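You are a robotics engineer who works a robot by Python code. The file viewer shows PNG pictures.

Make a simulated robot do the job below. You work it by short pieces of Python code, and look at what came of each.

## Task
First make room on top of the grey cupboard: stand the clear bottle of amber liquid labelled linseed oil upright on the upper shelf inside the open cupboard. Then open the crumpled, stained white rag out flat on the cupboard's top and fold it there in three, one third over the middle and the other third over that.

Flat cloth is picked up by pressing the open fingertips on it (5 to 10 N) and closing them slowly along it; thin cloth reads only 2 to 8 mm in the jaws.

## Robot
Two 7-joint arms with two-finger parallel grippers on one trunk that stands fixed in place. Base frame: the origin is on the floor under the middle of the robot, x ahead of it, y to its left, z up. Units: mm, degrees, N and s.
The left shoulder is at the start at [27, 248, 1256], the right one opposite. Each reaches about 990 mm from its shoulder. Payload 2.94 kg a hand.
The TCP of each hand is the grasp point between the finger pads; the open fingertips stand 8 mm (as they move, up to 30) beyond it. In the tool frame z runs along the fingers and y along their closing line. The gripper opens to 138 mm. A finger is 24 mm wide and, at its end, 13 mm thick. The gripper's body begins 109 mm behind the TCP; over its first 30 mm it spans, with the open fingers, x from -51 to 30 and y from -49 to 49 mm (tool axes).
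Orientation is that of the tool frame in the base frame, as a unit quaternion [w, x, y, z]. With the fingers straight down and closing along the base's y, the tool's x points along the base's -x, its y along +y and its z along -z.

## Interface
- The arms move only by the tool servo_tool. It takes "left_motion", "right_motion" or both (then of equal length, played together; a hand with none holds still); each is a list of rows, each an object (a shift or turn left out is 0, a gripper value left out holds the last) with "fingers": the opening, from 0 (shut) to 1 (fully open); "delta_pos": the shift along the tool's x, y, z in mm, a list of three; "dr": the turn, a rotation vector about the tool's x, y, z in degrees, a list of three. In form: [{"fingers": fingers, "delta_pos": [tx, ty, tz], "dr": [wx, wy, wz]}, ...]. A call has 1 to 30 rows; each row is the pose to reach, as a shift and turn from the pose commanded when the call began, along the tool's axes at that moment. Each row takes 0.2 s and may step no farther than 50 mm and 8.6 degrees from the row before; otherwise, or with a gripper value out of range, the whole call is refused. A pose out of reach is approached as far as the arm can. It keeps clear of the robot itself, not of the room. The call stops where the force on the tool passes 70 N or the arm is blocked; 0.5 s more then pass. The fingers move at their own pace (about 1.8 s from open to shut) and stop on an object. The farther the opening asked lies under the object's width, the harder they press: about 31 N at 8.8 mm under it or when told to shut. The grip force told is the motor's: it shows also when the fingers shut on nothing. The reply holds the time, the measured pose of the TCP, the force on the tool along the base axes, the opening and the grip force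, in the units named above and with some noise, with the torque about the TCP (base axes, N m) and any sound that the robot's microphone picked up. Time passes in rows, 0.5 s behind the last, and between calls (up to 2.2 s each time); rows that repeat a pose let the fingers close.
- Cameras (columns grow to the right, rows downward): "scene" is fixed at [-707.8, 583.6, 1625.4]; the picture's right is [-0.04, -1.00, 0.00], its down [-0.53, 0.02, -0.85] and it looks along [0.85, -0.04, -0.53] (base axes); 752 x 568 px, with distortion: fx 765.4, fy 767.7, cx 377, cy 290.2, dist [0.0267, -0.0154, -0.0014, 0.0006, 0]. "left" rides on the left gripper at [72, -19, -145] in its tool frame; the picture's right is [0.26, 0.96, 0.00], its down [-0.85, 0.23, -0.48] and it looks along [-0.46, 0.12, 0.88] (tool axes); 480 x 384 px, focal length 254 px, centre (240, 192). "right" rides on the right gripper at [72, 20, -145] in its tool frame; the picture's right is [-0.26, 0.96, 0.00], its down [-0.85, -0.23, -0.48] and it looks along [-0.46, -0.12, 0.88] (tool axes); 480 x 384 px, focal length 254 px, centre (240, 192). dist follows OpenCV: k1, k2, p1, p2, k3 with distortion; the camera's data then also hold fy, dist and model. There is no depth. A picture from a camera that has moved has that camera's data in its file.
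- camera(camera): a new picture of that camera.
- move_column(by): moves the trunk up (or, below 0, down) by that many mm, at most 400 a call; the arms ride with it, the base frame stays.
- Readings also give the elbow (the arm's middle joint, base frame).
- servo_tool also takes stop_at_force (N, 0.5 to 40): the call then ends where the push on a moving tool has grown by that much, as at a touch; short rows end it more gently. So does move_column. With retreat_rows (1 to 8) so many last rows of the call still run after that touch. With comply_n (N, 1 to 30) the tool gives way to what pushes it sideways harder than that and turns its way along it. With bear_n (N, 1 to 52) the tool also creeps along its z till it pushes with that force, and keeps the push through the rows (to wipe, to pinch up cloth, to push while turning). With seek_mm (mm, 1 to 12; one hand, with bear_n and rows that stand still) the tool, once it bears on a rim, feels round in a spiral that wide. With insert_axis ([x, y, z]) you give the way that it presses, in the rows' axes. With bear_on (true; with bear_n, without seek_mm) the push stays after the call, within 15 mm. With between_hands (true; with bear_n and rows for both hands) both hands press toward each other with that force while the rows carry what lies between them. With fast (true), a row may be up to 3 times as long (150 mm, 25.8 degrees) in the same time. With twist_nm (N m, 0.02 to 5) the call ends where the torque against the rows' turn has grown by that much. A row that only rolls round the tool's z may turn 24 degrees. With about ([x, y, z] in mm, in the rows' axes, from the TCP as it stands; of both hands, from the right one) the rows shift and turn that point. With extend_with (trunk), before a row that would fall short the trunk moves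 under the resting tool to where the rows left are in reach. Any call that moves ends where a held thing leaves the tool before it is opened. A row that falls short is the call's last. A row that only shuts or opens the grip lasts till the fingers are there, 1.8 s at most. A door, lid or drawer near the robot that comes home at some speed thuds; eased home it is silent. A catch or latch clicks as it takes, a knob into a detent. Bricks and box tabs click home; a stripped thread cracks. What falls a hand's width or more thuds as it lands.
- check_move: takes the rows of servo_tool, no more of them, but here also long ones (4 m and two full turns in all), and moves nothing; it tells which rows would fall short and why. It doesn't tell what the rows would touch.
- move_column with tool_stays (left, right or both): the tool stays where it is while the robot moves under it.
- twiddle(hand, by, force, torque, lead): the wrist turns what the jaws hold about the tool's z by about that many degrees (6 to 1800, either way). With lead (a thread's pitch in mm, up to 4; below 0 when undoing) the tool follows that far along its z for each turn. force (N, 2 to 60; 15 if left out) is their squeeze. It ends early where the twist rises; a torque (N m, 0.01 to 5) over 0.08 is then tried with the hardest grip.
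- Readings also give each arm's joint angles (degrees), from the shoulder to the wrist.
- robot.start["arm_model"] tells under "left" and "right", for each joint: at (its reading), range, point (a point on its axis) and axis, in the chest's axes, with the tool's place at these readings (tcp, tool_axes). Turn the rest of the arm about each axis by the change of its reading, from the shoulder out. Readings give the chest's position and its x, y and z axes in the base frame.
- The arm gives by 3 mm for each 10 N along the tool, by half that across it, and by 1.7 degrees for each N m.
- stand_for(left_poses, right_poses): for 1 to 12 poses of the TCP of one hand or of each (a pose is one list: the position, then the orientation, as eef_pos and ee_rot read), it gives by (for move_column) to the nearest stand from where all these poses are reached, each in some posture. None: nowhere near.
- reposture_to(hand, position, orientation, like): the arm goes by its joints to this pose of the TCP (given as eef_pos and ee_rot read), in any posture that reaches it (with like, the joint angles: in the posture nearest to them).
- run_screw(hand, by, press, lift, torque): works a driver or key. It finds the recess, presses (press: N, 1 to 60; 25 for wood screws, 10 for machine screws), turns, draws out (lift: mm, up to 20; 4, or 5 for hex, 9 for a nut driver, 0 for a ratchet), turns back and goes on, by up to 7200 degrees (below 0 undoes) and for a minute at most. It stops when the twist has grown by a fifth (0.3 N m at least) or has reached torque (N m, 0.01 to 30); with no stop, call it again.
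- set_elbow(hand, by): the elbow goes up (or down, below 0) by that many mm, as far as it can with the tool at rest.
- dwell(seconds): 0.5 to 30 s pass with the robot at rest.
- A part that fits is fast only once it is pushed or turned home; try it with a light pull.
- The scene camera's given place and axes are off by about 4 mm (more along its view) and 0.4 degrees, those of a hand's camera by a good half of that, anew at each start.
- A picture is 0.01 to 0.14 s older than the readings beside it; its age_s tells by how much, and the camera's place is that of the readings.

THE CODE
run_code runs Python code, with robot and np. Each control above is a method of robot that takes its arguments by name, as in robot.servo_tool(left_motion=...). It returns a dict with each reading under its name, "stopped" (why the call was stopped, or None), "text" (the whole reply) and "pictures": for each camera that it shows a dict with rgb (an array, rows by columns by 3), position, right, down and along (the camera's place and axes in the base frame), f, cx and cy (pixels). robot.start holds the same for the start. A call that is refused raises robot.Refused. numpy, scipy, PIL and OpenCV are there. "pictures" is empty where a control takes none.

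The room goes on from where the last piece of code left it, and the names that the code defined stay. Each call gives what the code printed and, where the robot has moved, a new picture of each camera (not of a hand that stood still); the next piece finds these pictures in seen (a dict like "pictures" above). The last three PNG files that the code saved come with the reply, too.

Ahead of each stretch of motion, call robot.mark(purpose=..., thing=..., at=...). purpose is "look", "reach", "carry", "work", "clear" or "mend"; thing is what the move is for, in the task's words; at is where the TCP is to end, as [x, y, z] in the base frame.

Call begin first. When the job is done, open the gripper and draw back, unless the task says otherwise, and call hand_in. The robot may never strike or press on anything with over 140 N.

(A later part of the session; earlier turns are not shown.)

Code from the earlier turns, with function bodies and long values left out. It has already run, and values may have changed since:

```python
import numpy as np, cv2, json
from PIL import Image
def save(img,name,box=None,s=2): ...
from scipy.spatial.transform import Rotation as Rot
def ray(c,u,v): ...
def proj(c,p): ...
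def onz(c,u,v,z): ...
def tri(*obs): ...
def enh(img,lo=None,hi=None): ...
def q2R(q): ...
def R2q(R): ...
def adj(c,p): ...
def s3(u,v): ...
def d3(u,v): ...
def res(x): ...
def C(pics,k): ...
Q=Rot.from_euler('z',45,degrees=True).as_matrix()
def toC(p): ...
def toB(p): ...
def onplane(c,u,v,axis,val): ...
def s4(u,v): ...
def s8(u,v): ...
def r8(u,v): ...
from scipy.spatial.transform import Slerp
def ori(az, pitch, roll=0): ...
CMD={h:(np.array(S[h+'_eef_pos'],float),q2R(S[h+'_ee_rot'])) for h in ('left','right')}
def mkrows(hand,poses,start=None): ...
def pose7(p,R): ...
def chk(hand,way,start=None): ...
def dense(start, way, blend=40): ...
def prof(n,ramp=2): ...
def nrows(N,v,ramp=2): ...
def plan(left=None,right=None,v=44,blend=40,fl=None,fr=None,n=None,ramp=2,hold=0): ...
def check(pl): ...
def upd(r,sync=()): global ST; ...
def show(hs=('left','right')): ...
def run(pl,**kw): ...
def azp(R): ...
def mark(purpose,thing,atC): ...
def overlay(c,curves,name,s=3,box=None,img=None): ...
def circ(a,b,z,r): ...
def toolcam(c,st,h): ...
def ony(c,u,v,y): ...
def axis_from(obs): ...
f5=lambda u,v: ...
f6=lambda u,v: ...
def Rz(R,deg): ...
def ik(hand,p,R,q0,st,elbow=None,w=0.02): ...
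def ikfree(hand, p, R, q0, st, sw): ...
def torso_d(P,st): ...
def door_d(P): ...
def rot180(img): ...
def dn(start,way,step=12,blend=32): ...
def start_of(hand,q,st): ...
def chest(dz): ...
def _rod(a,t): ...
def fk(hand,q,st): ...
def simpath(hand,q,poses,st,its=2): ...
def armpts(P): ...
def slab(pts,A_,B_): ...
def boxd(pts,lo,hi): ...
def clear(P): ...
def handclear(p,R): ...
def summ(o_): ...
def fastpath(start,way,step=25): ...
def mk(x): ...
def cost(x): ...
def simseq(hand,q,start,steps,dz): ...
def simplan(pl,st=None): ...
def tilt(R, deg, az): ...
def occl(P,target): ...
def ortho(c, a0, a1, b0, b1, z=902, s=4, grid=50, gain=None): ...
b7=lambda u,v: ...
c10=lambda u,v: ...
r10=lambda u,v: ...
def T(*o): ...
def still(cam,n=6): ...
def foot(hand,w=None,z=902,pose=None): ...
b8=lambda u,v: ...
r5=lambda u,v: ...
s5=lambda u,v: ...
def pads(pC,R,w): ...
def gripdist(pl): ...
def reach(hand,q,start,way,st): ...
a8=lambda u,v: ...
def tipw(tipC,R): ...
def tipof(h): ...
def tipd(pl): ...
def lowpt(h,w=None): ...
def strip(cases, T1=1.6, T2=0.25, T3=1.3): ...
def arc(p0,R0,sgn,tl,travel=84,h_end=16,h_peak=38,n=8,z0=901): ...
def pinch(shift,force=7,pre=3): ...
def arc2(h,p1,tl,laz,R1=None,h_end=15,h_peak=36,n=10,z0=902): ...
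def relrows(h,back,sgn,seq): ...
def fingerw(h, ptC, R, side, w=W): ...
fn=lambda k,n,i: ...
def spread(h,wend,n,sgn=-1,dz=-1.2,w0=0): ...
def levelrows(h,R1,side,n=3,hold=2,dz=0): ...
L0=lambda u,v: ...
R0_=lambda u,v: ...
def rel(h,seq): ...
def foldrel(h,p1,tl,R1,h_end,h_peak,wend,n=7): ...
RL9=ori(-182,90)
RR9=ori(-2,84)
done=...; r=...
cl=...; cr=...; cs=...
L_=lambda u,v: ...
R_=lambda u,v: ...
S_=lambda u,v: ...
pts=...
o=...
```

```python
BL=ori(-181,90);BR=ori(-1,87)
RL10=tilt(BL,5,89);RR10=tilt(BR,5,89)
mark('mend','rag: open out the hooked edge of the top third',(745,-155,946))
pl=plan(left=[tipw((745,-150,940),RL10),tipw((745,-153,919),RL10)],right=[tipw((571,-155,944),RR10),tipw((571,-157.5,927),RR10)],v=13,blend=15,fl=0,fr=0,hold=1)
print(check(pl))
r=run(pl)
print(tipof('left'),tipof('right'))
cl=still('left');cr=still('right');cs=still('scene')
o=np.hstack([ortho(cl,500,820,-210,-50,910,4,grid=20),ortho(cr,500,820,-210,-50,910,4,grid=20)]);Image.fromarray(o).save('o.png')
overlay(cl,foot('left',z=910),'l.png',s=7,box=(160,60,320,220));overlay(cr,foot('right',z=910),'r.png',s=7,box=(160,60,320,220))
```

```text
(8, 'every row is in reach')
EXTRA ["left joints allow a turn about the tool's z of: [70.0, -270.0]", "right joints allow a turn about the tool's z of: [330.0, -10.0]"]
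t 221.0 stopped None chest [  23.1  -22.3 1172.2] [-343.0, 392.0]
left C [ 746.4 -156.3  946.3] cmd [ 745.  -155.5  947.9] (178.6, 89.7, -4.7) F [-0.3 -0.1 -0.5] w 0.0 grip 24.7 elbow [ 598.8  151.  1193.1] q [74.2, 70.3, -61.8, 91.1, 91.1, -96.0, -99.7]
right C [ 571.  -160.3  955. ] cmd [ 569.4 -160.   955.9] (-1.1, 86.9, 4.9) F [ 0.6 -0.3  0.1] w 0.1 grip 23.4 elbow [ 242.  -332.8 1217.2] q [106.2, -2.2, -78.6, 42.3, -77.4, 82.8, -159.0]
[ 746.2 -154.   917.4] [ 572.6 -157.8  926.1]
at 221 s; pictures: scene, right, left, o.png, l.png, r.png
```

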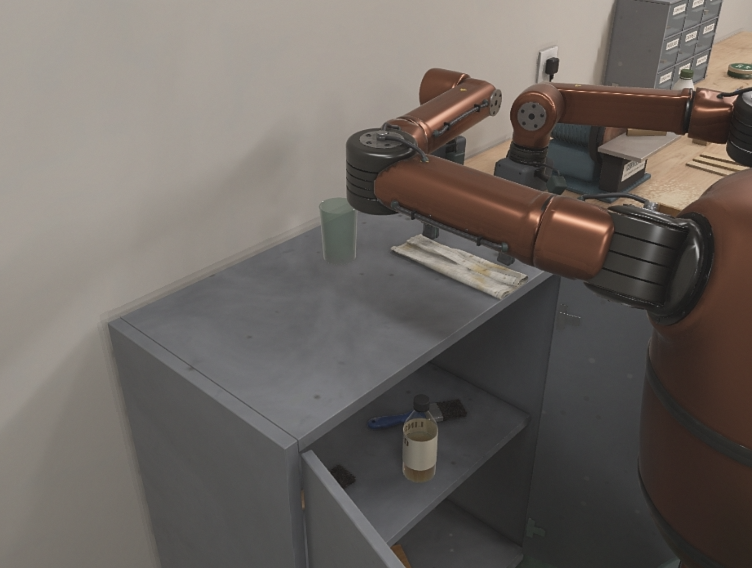

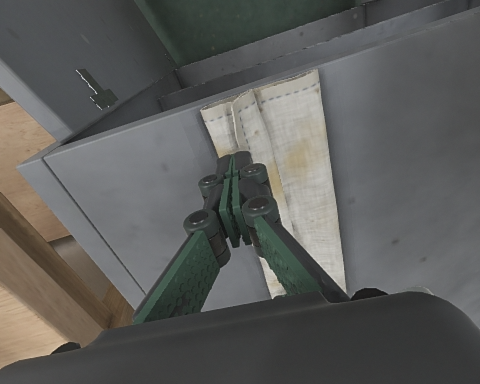

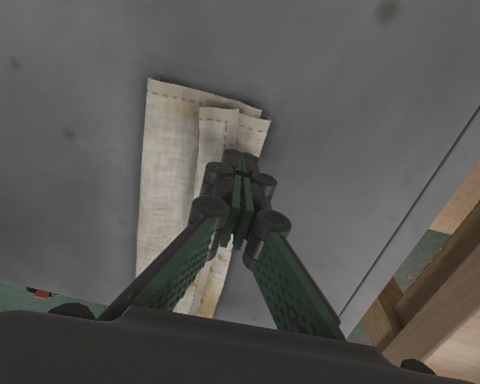

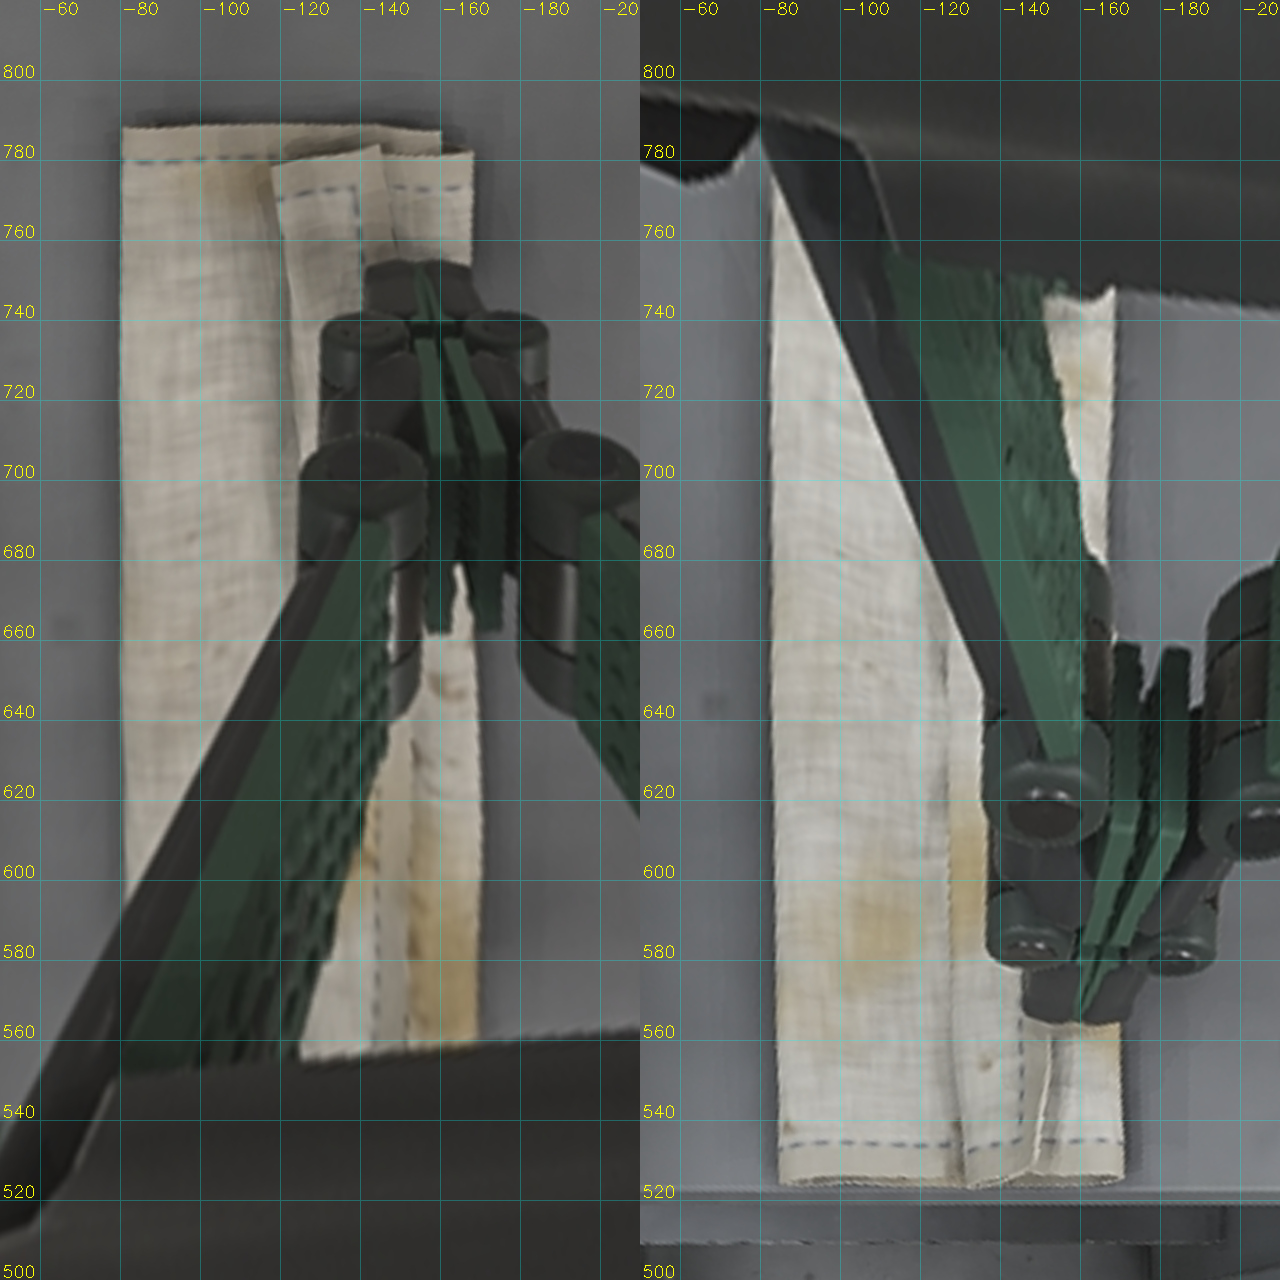

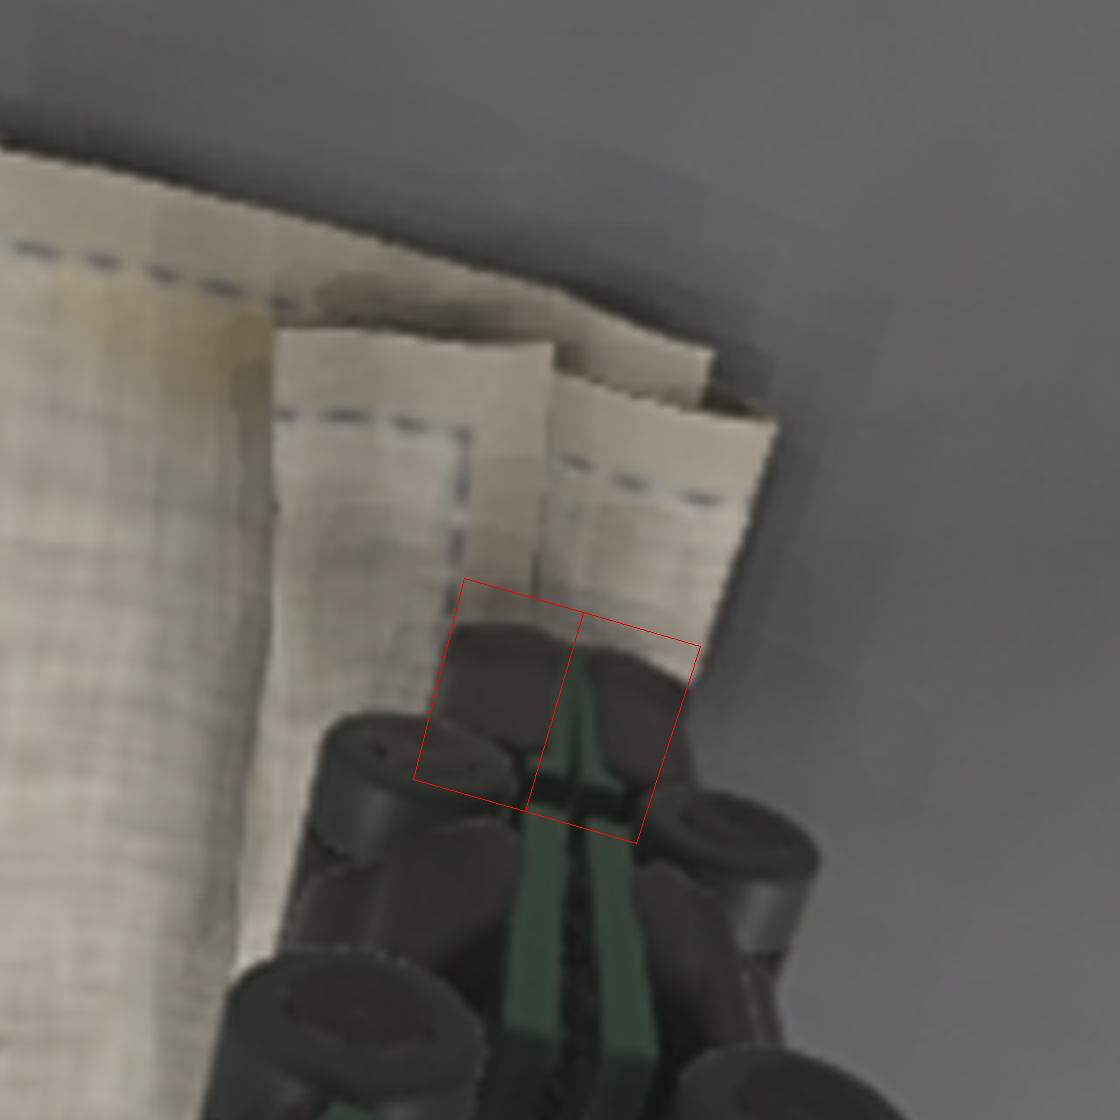

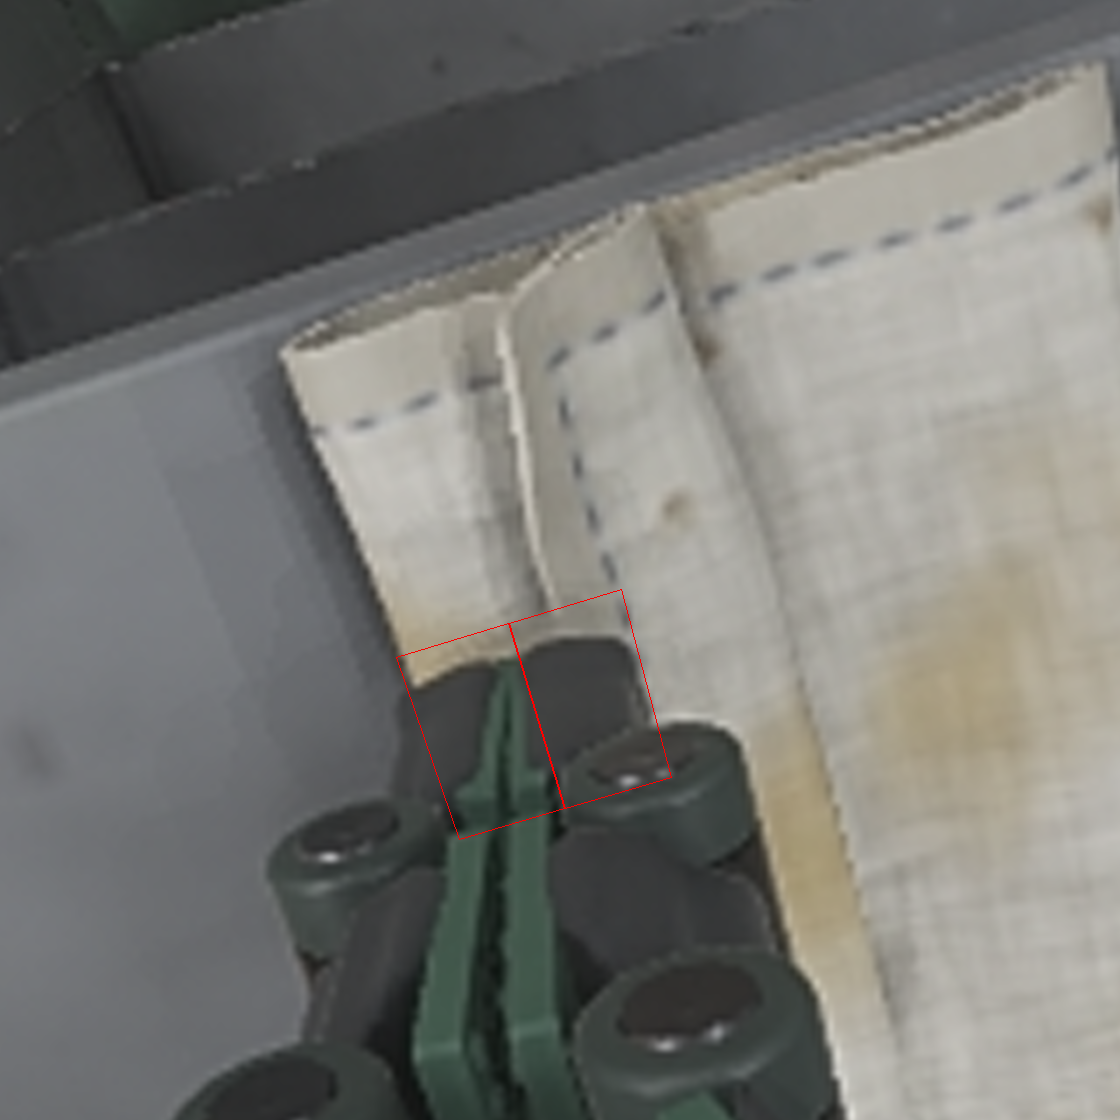

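```python
def vrows(h,dC,n,R=None,f=None,hold=0):
    p0,R0=CMD[h]; R1=R0 if R is None else R; sl=Slerp([0,1],Rot.from_matrix([R0,R1])); L=[]
    for k in range(1,n+1):
        u=np.sin(np.pi/2*k/n); L.append((p0+toB(dC)*u,sl(u).as_matrix(),f))
    return L+[L[-1]]*hold
tl_,tr_=tipof('left'),tipof('right')
mark('work','rag: open out the hooked edge of the top third',(746,-156,932))
r=run({'left':vrows('left',np.array([746,-154,906])-tl_,3),'right':vrows('right',np.array([572.5,-157.3,906])-tr_,3)})
print(tipof('left'),tipof('right'))
r=run({h:[(CMD[h][0],CMD[h][1],None)]*4 for h in ('left','right')},bear_n=6)
print(tipof('left'),tipof('right'))
for h in ('left','right'): print(h,[ (k,np.round(toC(v),3) if 'torque' in k else v) for k,v in r.items() if k.startswith(h) and 'torque' in k], r[h+'_ft_torque'] if h+'_ft_torque' in r else list(r.keys()))
save(r['pictures']['left']['rgb'] if 'left' in r['pictures'] else cl['rgb'],'l.png',box=(130,40,340,250),s=5)
```

```text
EXTRA ["left joints allow a turn about the tool's z of: [70.0, -270.0]", "right joints allow a turn about the tool's z of: [330.0, -10.0]"]
t 222.1 stopped None chest [  23.1  -22.3 1172.2] [-343.0, 392.0]
left C [ 745.1 -155.1  935.5] cmd [ 744.7 -155.6  936.5] (178.6, 89.7, -4.6) F [-0.1  0.  -0.3] w 0.0 grip 24.8 elbow [ 599.6  152.  1189.4] q [73.2, 70.2, -62.0, 91.3, 90.4, -94.9, -99.6]
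right C [ 569.9 -159.8  934.2] cmd [ 569.3 -159.5  935.7] (-1.1, 86.9, 4.9) F [1.  0.8 0.6] w 0.1 grip 22.8 elbow [ 242.2 -334.7 1205.9] q [104.7, -2.6, -79.5, 42.5, -78.2, 81.3, -158.9]
[ 745.  -152.8  906.6] [ 571.5 -157.3  905.3]
EXTRA ["left joints allow a turn about the tool's z of: [70.0, -270.0]", "right joints allow a turn about the tool's z of: [330.0, -10.0]"]
t 223.3 stopped None chest [  23.5  -22.3 1170.3] [-343.0, 392.0]
left C [ 745.6 -155.9  929.6] cmd [ 745.6 -155.9  929.6] (178.8, 89.9, -4.7) F [ 0.6 -0.4  5.4] w 0.0 grip 24.4 elbow [ 600.4  150.7 1184.8] q [72.5, 70.1, -62.1, 91.4, 89.9, -94.2, -99.6]
right C [ 570.2 -158.7  928.7] cmd [ 570.2 -158.7  928.7] (-1.2, 87.1, 5.1) F [-1.6 -0.6  6.8] w 0.1 grip 23.2 elbow [ 241.1 -329.9 1204.7] q [104.2, -3.0, -79.7, 42.0, -78.4, 81.0, -159.1]
[ 745.7 -153.5  900.7] [ 571.7 -156.1  899.9]
left [('left_wrist_torque', array([-0.1,  0. , -0. ]))] ['stopped', 'text', 't', 'left_eef_pos', 'left_ee_rot', 'left_ft_force', 'left_mean force', 'left_wrist_torque', 'left_width', 'left_finger_force', 'left_joint angles', 'left_elbow', 'right_eef_pos', 'right_ee_rot', 'right_ft_force', 'right_mean force', 'right_wrist_torque', 'right_width', 'right_finger_force', 'right_joint angles', 'right_elbow', "left joints allow a turn about the tool's z of", "right joints allow a turn about the tool's z of", 'trunk travel left (down, up)', 'chest position', 'chest axes', 'pictures']
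right [('right_wrist_torque', array([0. , 0.1, 0. ]))] ['stopped', 'text', 't', 'left_eef_pos', 'left_ee_rot', 'left_ft_force', 'left_mean force', 'left_wrist_torque', 'left_width', 'left_finger_force', 'left_joint angles', 'left_elbow', 'right_eef_pos', 'right_ee_rot', 'right_ft_force', 'right_mean force', 'right_wrist_torque', 'right_width', 'right_finger_force', 'right_joint angles', 'right_elbow', "left joints allow a turn about the tool's z of", "right joints allow a turn about the tool's z of", 'trunk travel left (down, up)', 'chest position', 'chest axes', 'pictures']
at 223 s; pictures: scene, right, left, l.png
```

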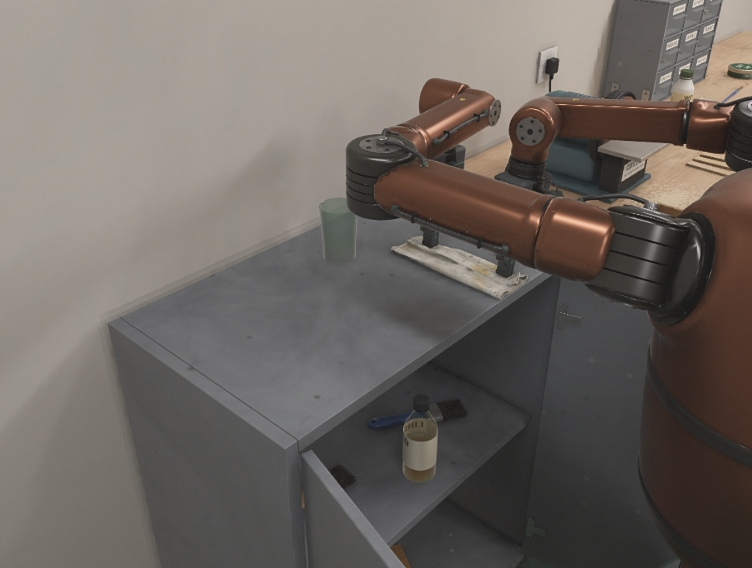

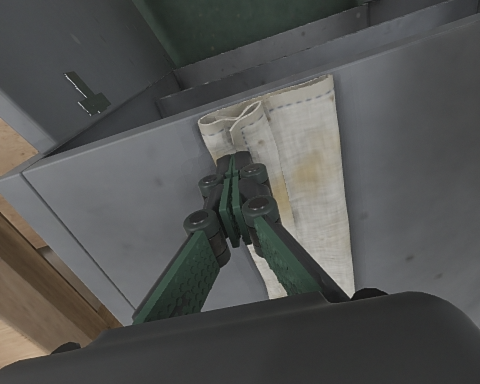

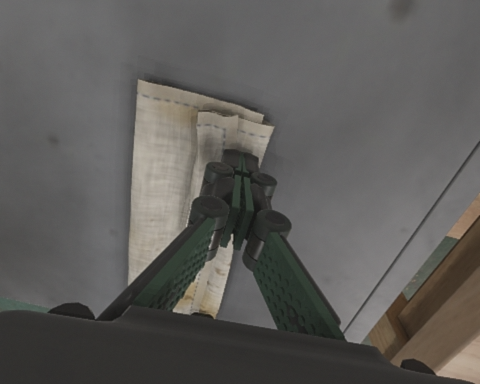

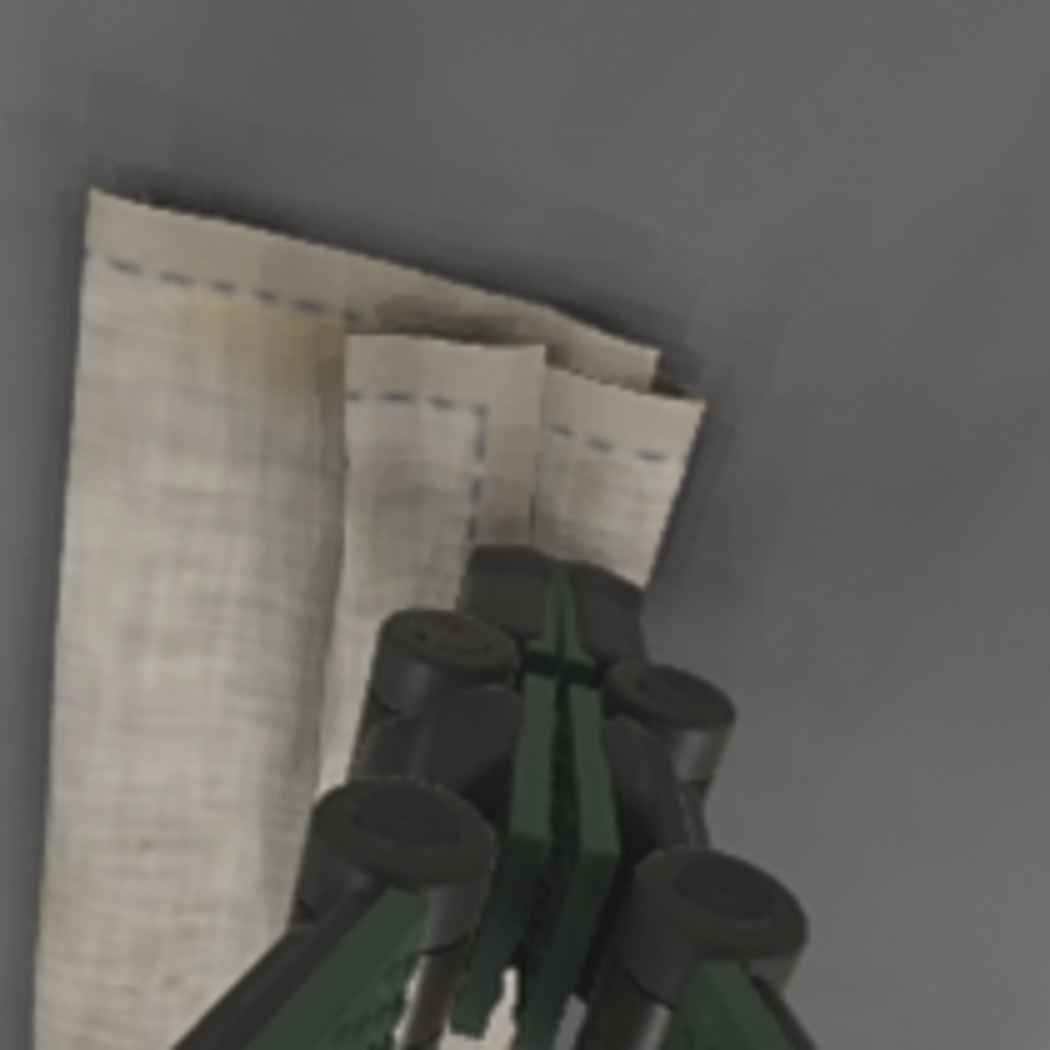

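```python
def spread2(h,B,w0,w1,n,gap,sgn=1,extra=0):
    # pin finger on side -sgn stays; the other goes toward sgn*b, gap mm higher than the pin
    p0,R0=CMD[h]; s_=np.sign(toC(R0[:,1])[1])*sgn
    ln=lambda w:29-1.8*(w/60)**2
    piv=p0+R0@np.array([0,-s_*(w0/2+6),ln(w0)]); L=[]
    t0=np.degrees(np.arcsin(abs(R0[2,1]))); 
    for k in range(1,n+3):
        u=min(k,n)/n; w=w0+(w1-w0)*u; wf=w0+(w1-w0)*min(k-1,n)/n
        t=np.degrees(np.arcsin(gap/(13+w))); t=min(t,t0)
        R=tilt(R0,t-t0,89*sgn)
        L.append((piv-R@np.array([0,-s_*(w/2+6),ln(w)])+np.array([0,0,extra*u]),R,None if k==1 else wf/138))
    return L
print([np.degrees(np.arcsin(abs(CMD[h][1][2,1]))) for h in CMD])
pl={h:spread2(h,None,0,30,6,1.5) for h in ('left','right')}
for h in pl: print([ (toC(p).round(1).tolist(),np.round(azp(R),1).tolist(),f and round(f*138)) for p,R,f in pl[h]])
r=run(pl)
print(tipof('left'),tipof('right'))
for h in ('left','right'): print(h,[round(float(x),3) for x in Q.T@np.array(r[h+'_wrist_torque'])],r[h+'_mean force'] if h+'_mean force' in r else None)
cl=still('left',3);cr=still('right',3)
save(cl['rgb'],'l.png',box=(110,40,340,320),s=4);save(cr['rgb'],'r.png',box=(140,40,370,320),s=4)
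```

```text
[np.float64(4.725093068992838), np.float64(5.128743581063622)]
[([745.7, -153.4, 929.8], [178.8, 89.9, -4.7], None), ([745.8, -150.4, 929.8], [178.8, 89.9, -3.7], 5), ([745.8, -147.6, 929.8], [178.8, 89.9, -3.1], 10), ([745.9, -144.8, 929.7], [178.8, 89.9, -2.6], 15), ([745.9, -142.2, 929.6], [178.8, 89.9, -2.3], 20), ([746.0, -139.5, 929.5], [178.8, 89.9, -2.0], 25), ([746.0, -139.5, 929.5], [178.8, 89.9, -2.0], 30), ([746.0, -139.5, 929.5], [178.8, 89.9, -2.0], 30)]
[([570.3, -156.0, 928.9], [-1.2, 87.1, 4.8], None), ([570.3, -153.0, 928.9], [-1.2, 87.1, 3.7], 5), ([570.4, -150.1, 928.8], [-1.2, 87.1, 3.1], 10), ([570.5, -147.4, 928.8], [-1.2, 87.1, 2.6], 15), ([570.5, -144.7, 928.7], [-1.2, 87.1, 2.3], 20), ([570.6, -142.1, 928.5], [-1.2, 87.1, 2.0], 25), ([570.6, -142.1, 928.5], [-1.2, 87.1, 2.0], 30), ([570.6, -142.1, 928.5], [-1.2, 87.1, 2.0], 30)]
EXTRA ["left joints allow a turn about the tool's z of: [70.0, -270.0]", "right joints allow a turn about the tool's z of: [330.0, -10.0]"]
t 225.3 stopped None chest [  22.6  -20.8 1172.4] [-343.0, 392.0]
left C [ 745.1 -141.1  933.7] cmd [ 746.  -139.5  929.5] (178.8, 90.2, -1.5) F [ 0.1 -2.7 10.4] w 29.4 grip 0.0 elbow [ 596.7  176.5 1190.7] q [70.1, 74.1, -60.2, 95.0, 90.9, -90.9, -100.0]
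right C [ 569.6 -143.5  932.5] cmd [ 570.6 -142.1  928.5] (-1.0, 86.8, 1.8) F [-0.3 -2.1 11.4] w 30.3 grip 0.1 elbow [ 250.8 -310.8 1206.9] q [106.4, -5.6, -80.7, 40.9, -79.4, 81.8, -157.2]
[ 745.2 -140.3  904.7] [ 571.3 -142.7  903.6]
left [-0.191, 0.021, 0.0] [1.44, -0.78, 10.42]
right [-0.219, 0.049, 0.01] [2.43, -1.53, 12.01]
at 225 s; pictures: scene, right, left, l.png, r.png
```

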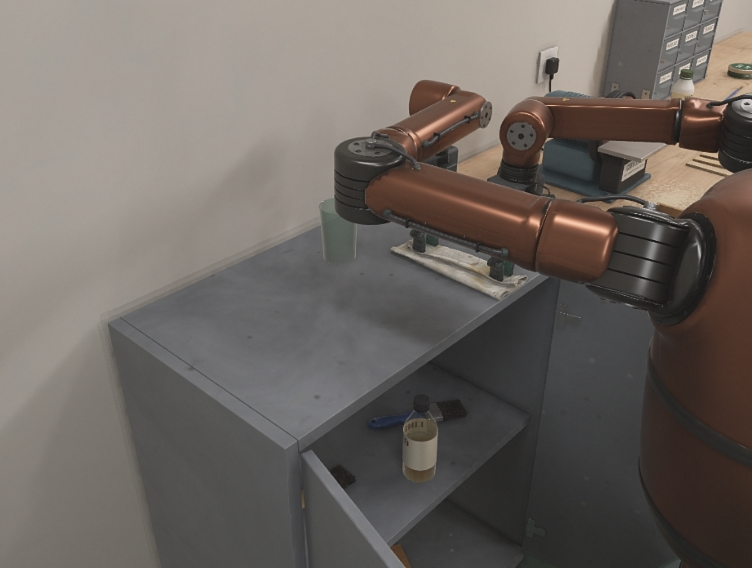

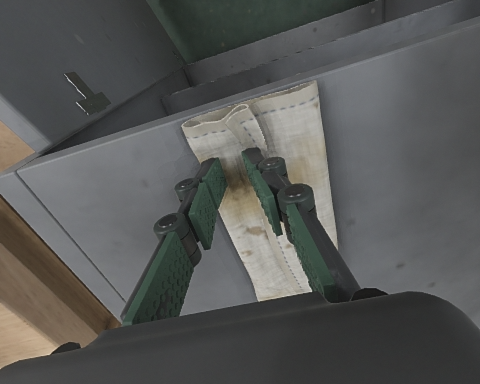

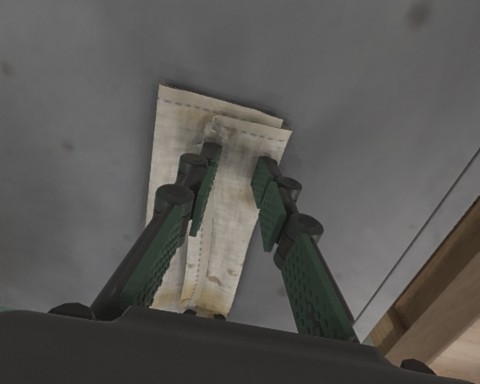

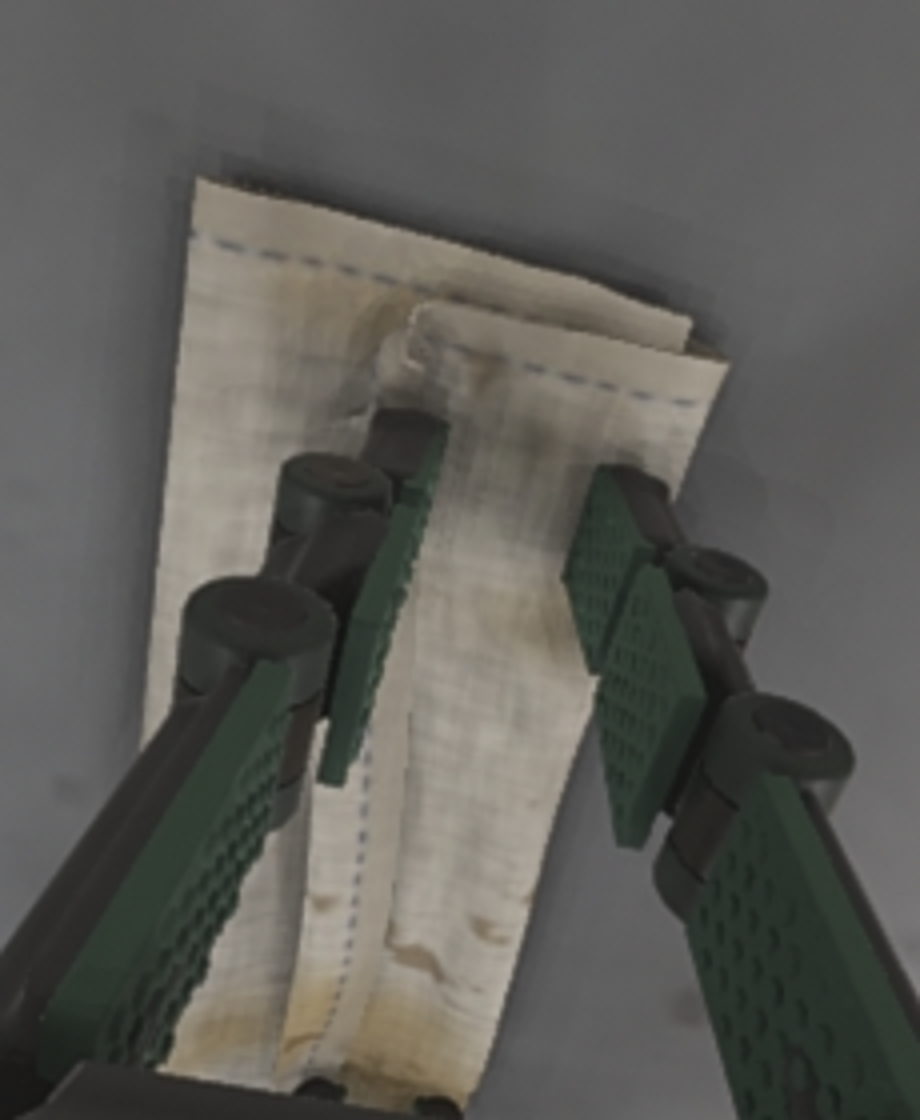

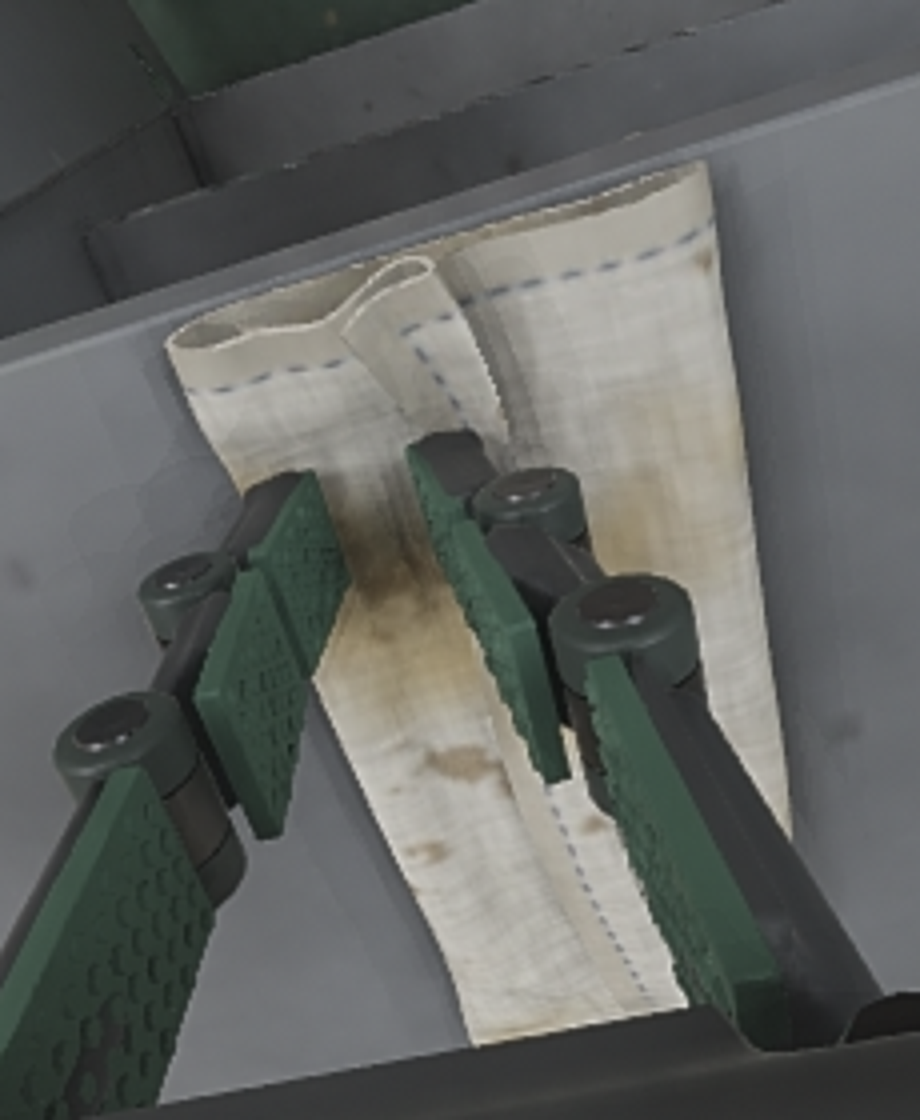

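```python
save(enh(cl['rgb'],50,200),'l.png',box=(180,95,260,175),s=12)
o=np.hstack([ortho(cl,500,820,-210,-50,908,4,grid=20),ortho(cr,500,820,-210,-50,908,4,grid=20)]);Image.fromarray(o).save('o.png')
cs=still('scene',4);save(cs['rgb'],'s.png',box=(380,220,540,310),s=8)
```

```text
at 225 s; pictures: l.png, o.png, s.png
```

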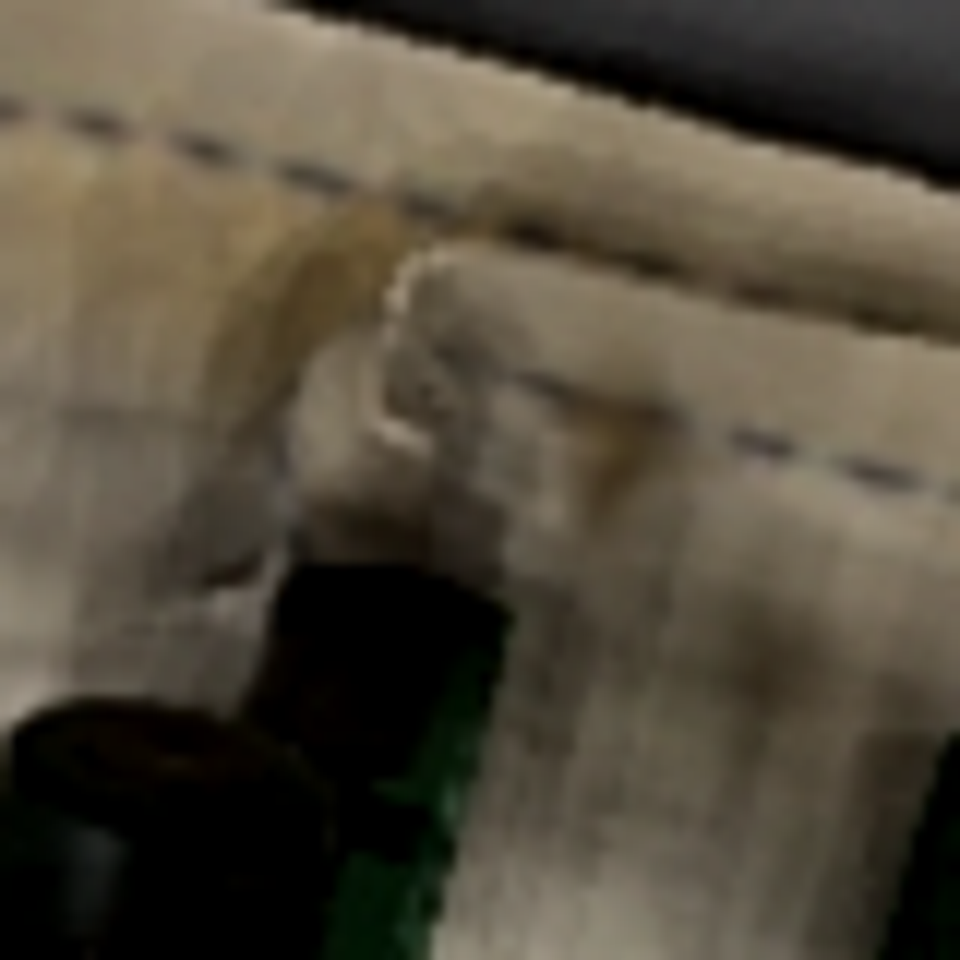

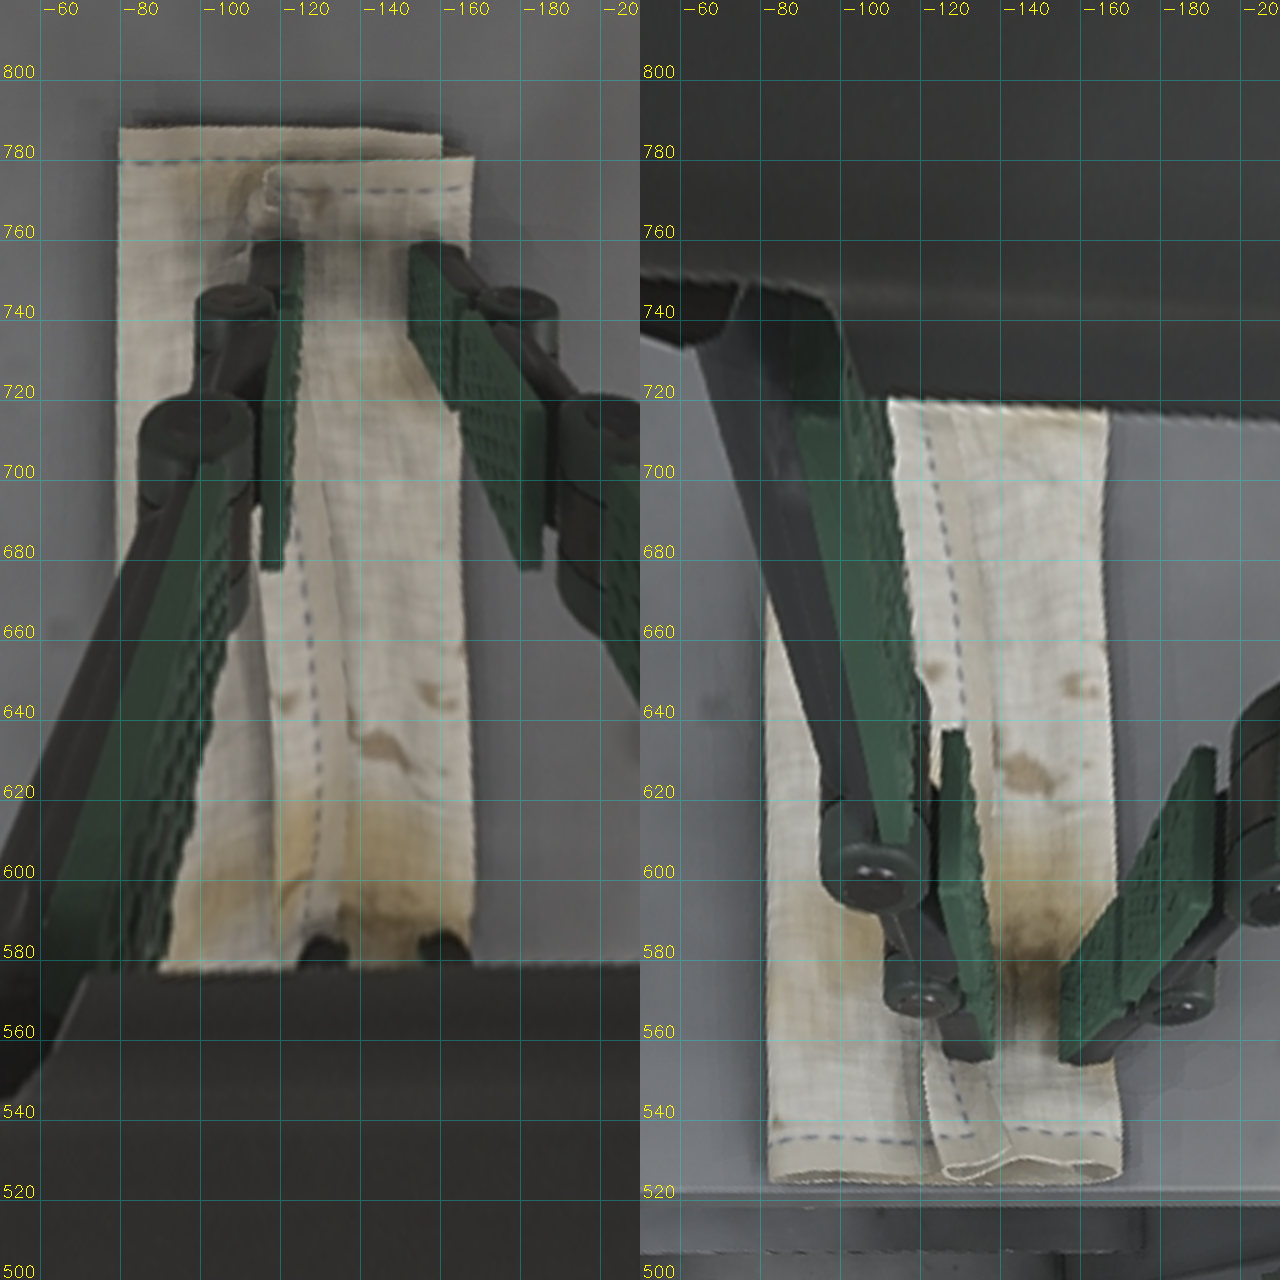

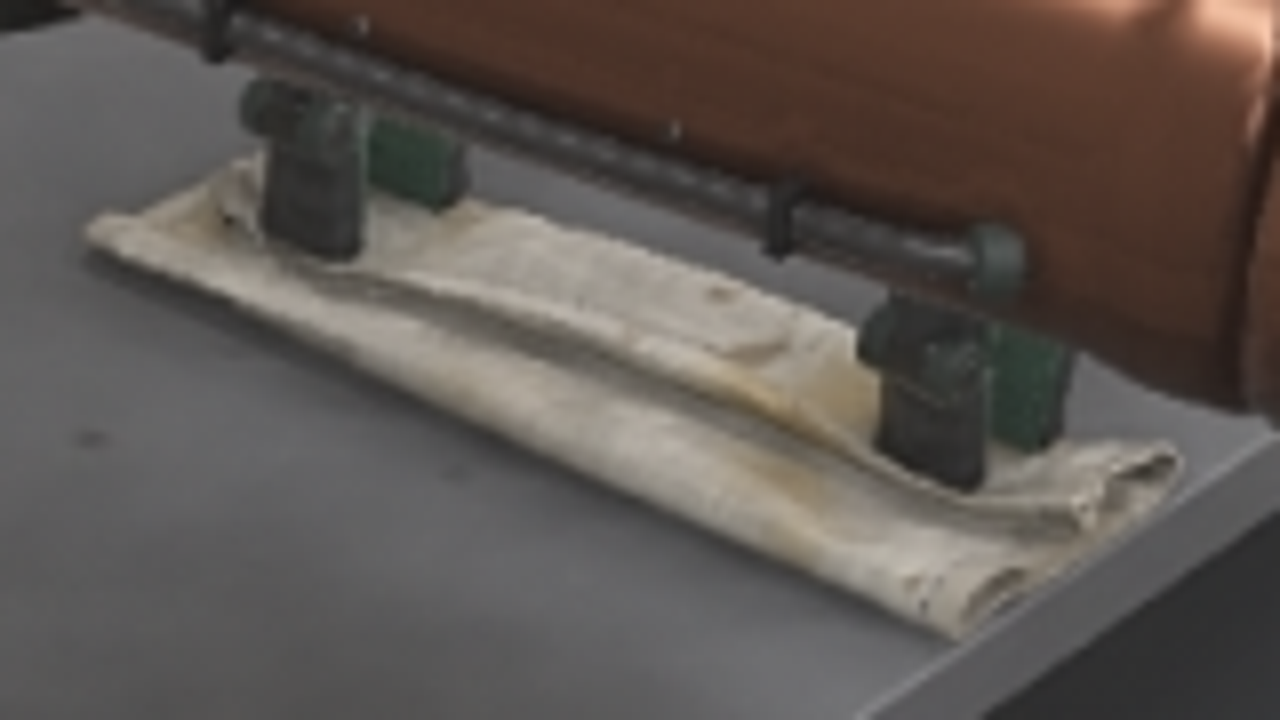

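```python
pl={'left':spread2('left',None,30,61,6,1.5,extra=1.2),'right':spread2('right',None,30,64,6,1.9,extra=1.5)}
r=run(pl)
print(tipof('left'),tipof('right'))
for h in ('left','right'): print(h,[round(float(x),3) for x in Q.T@np.array(r[h+'_wrist_torque'])],r[h+'_mean force'] if h+'_mean force' in r else None)
cl=still('left',3);cr=still('right',3)
save(cl['rgb'],'l.png',box=(110,40,340,320),s=4);save(cr['rgb'],'r.png',box=(140,40,370,320),s=4)
o=np.hstack([ortho(cl,500,820,-210,-50,908,4,grid=20),ortho(cr,500,820,-210,-50,908,4,grid=20)]);Image.fromarray(o).save('o.png')
```

```text
EXTRA ["left joints allow a turn about the tool's z of: [70.0, -270.0]", "right joints allow a turn about the tool's z of: [330.0, -10.0]"]
t 227.4 stopped None chest [  22.6  -23.3 1172.5] [-343.0, 392.0]
left C [ 746.3 -125.   931.5] cmd [ 746.3 -123.6  929.3] (179.0, 89.8, -1.0) F [-0.  -2.1  7.5] w 61.2 grip 0.1 elbow [ 588.7  195.4 1194. ] q [68.6, 76.6, -59.6, 96.8, 91.7, -89.9, -100.6]
right C [ 570.1 -125.7  928.1] cmd [ 571.  -124.7  928.7] (-0.9, 86.7, 0.9) F [ 0.3 -1.4  7.1] w 65.6 grip 0.7 elbow [ 248.8 -295.1 1207.7] q [107.3, -8.0, -80.9, 39.6, -79.6, 81.9, -156.0]
[ 746.2 -124.5  902.5] [ 571.8 -125.2  899.2]
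left [-0.12, -0.007, -0.01] [1.23, -0.71, 7.58]
right [-0.156, 0.071, -0.02] [1.16, -0.92, 7.23]
at 227 s; pictures: scene, right, left, l.png, r.png, o.png
```

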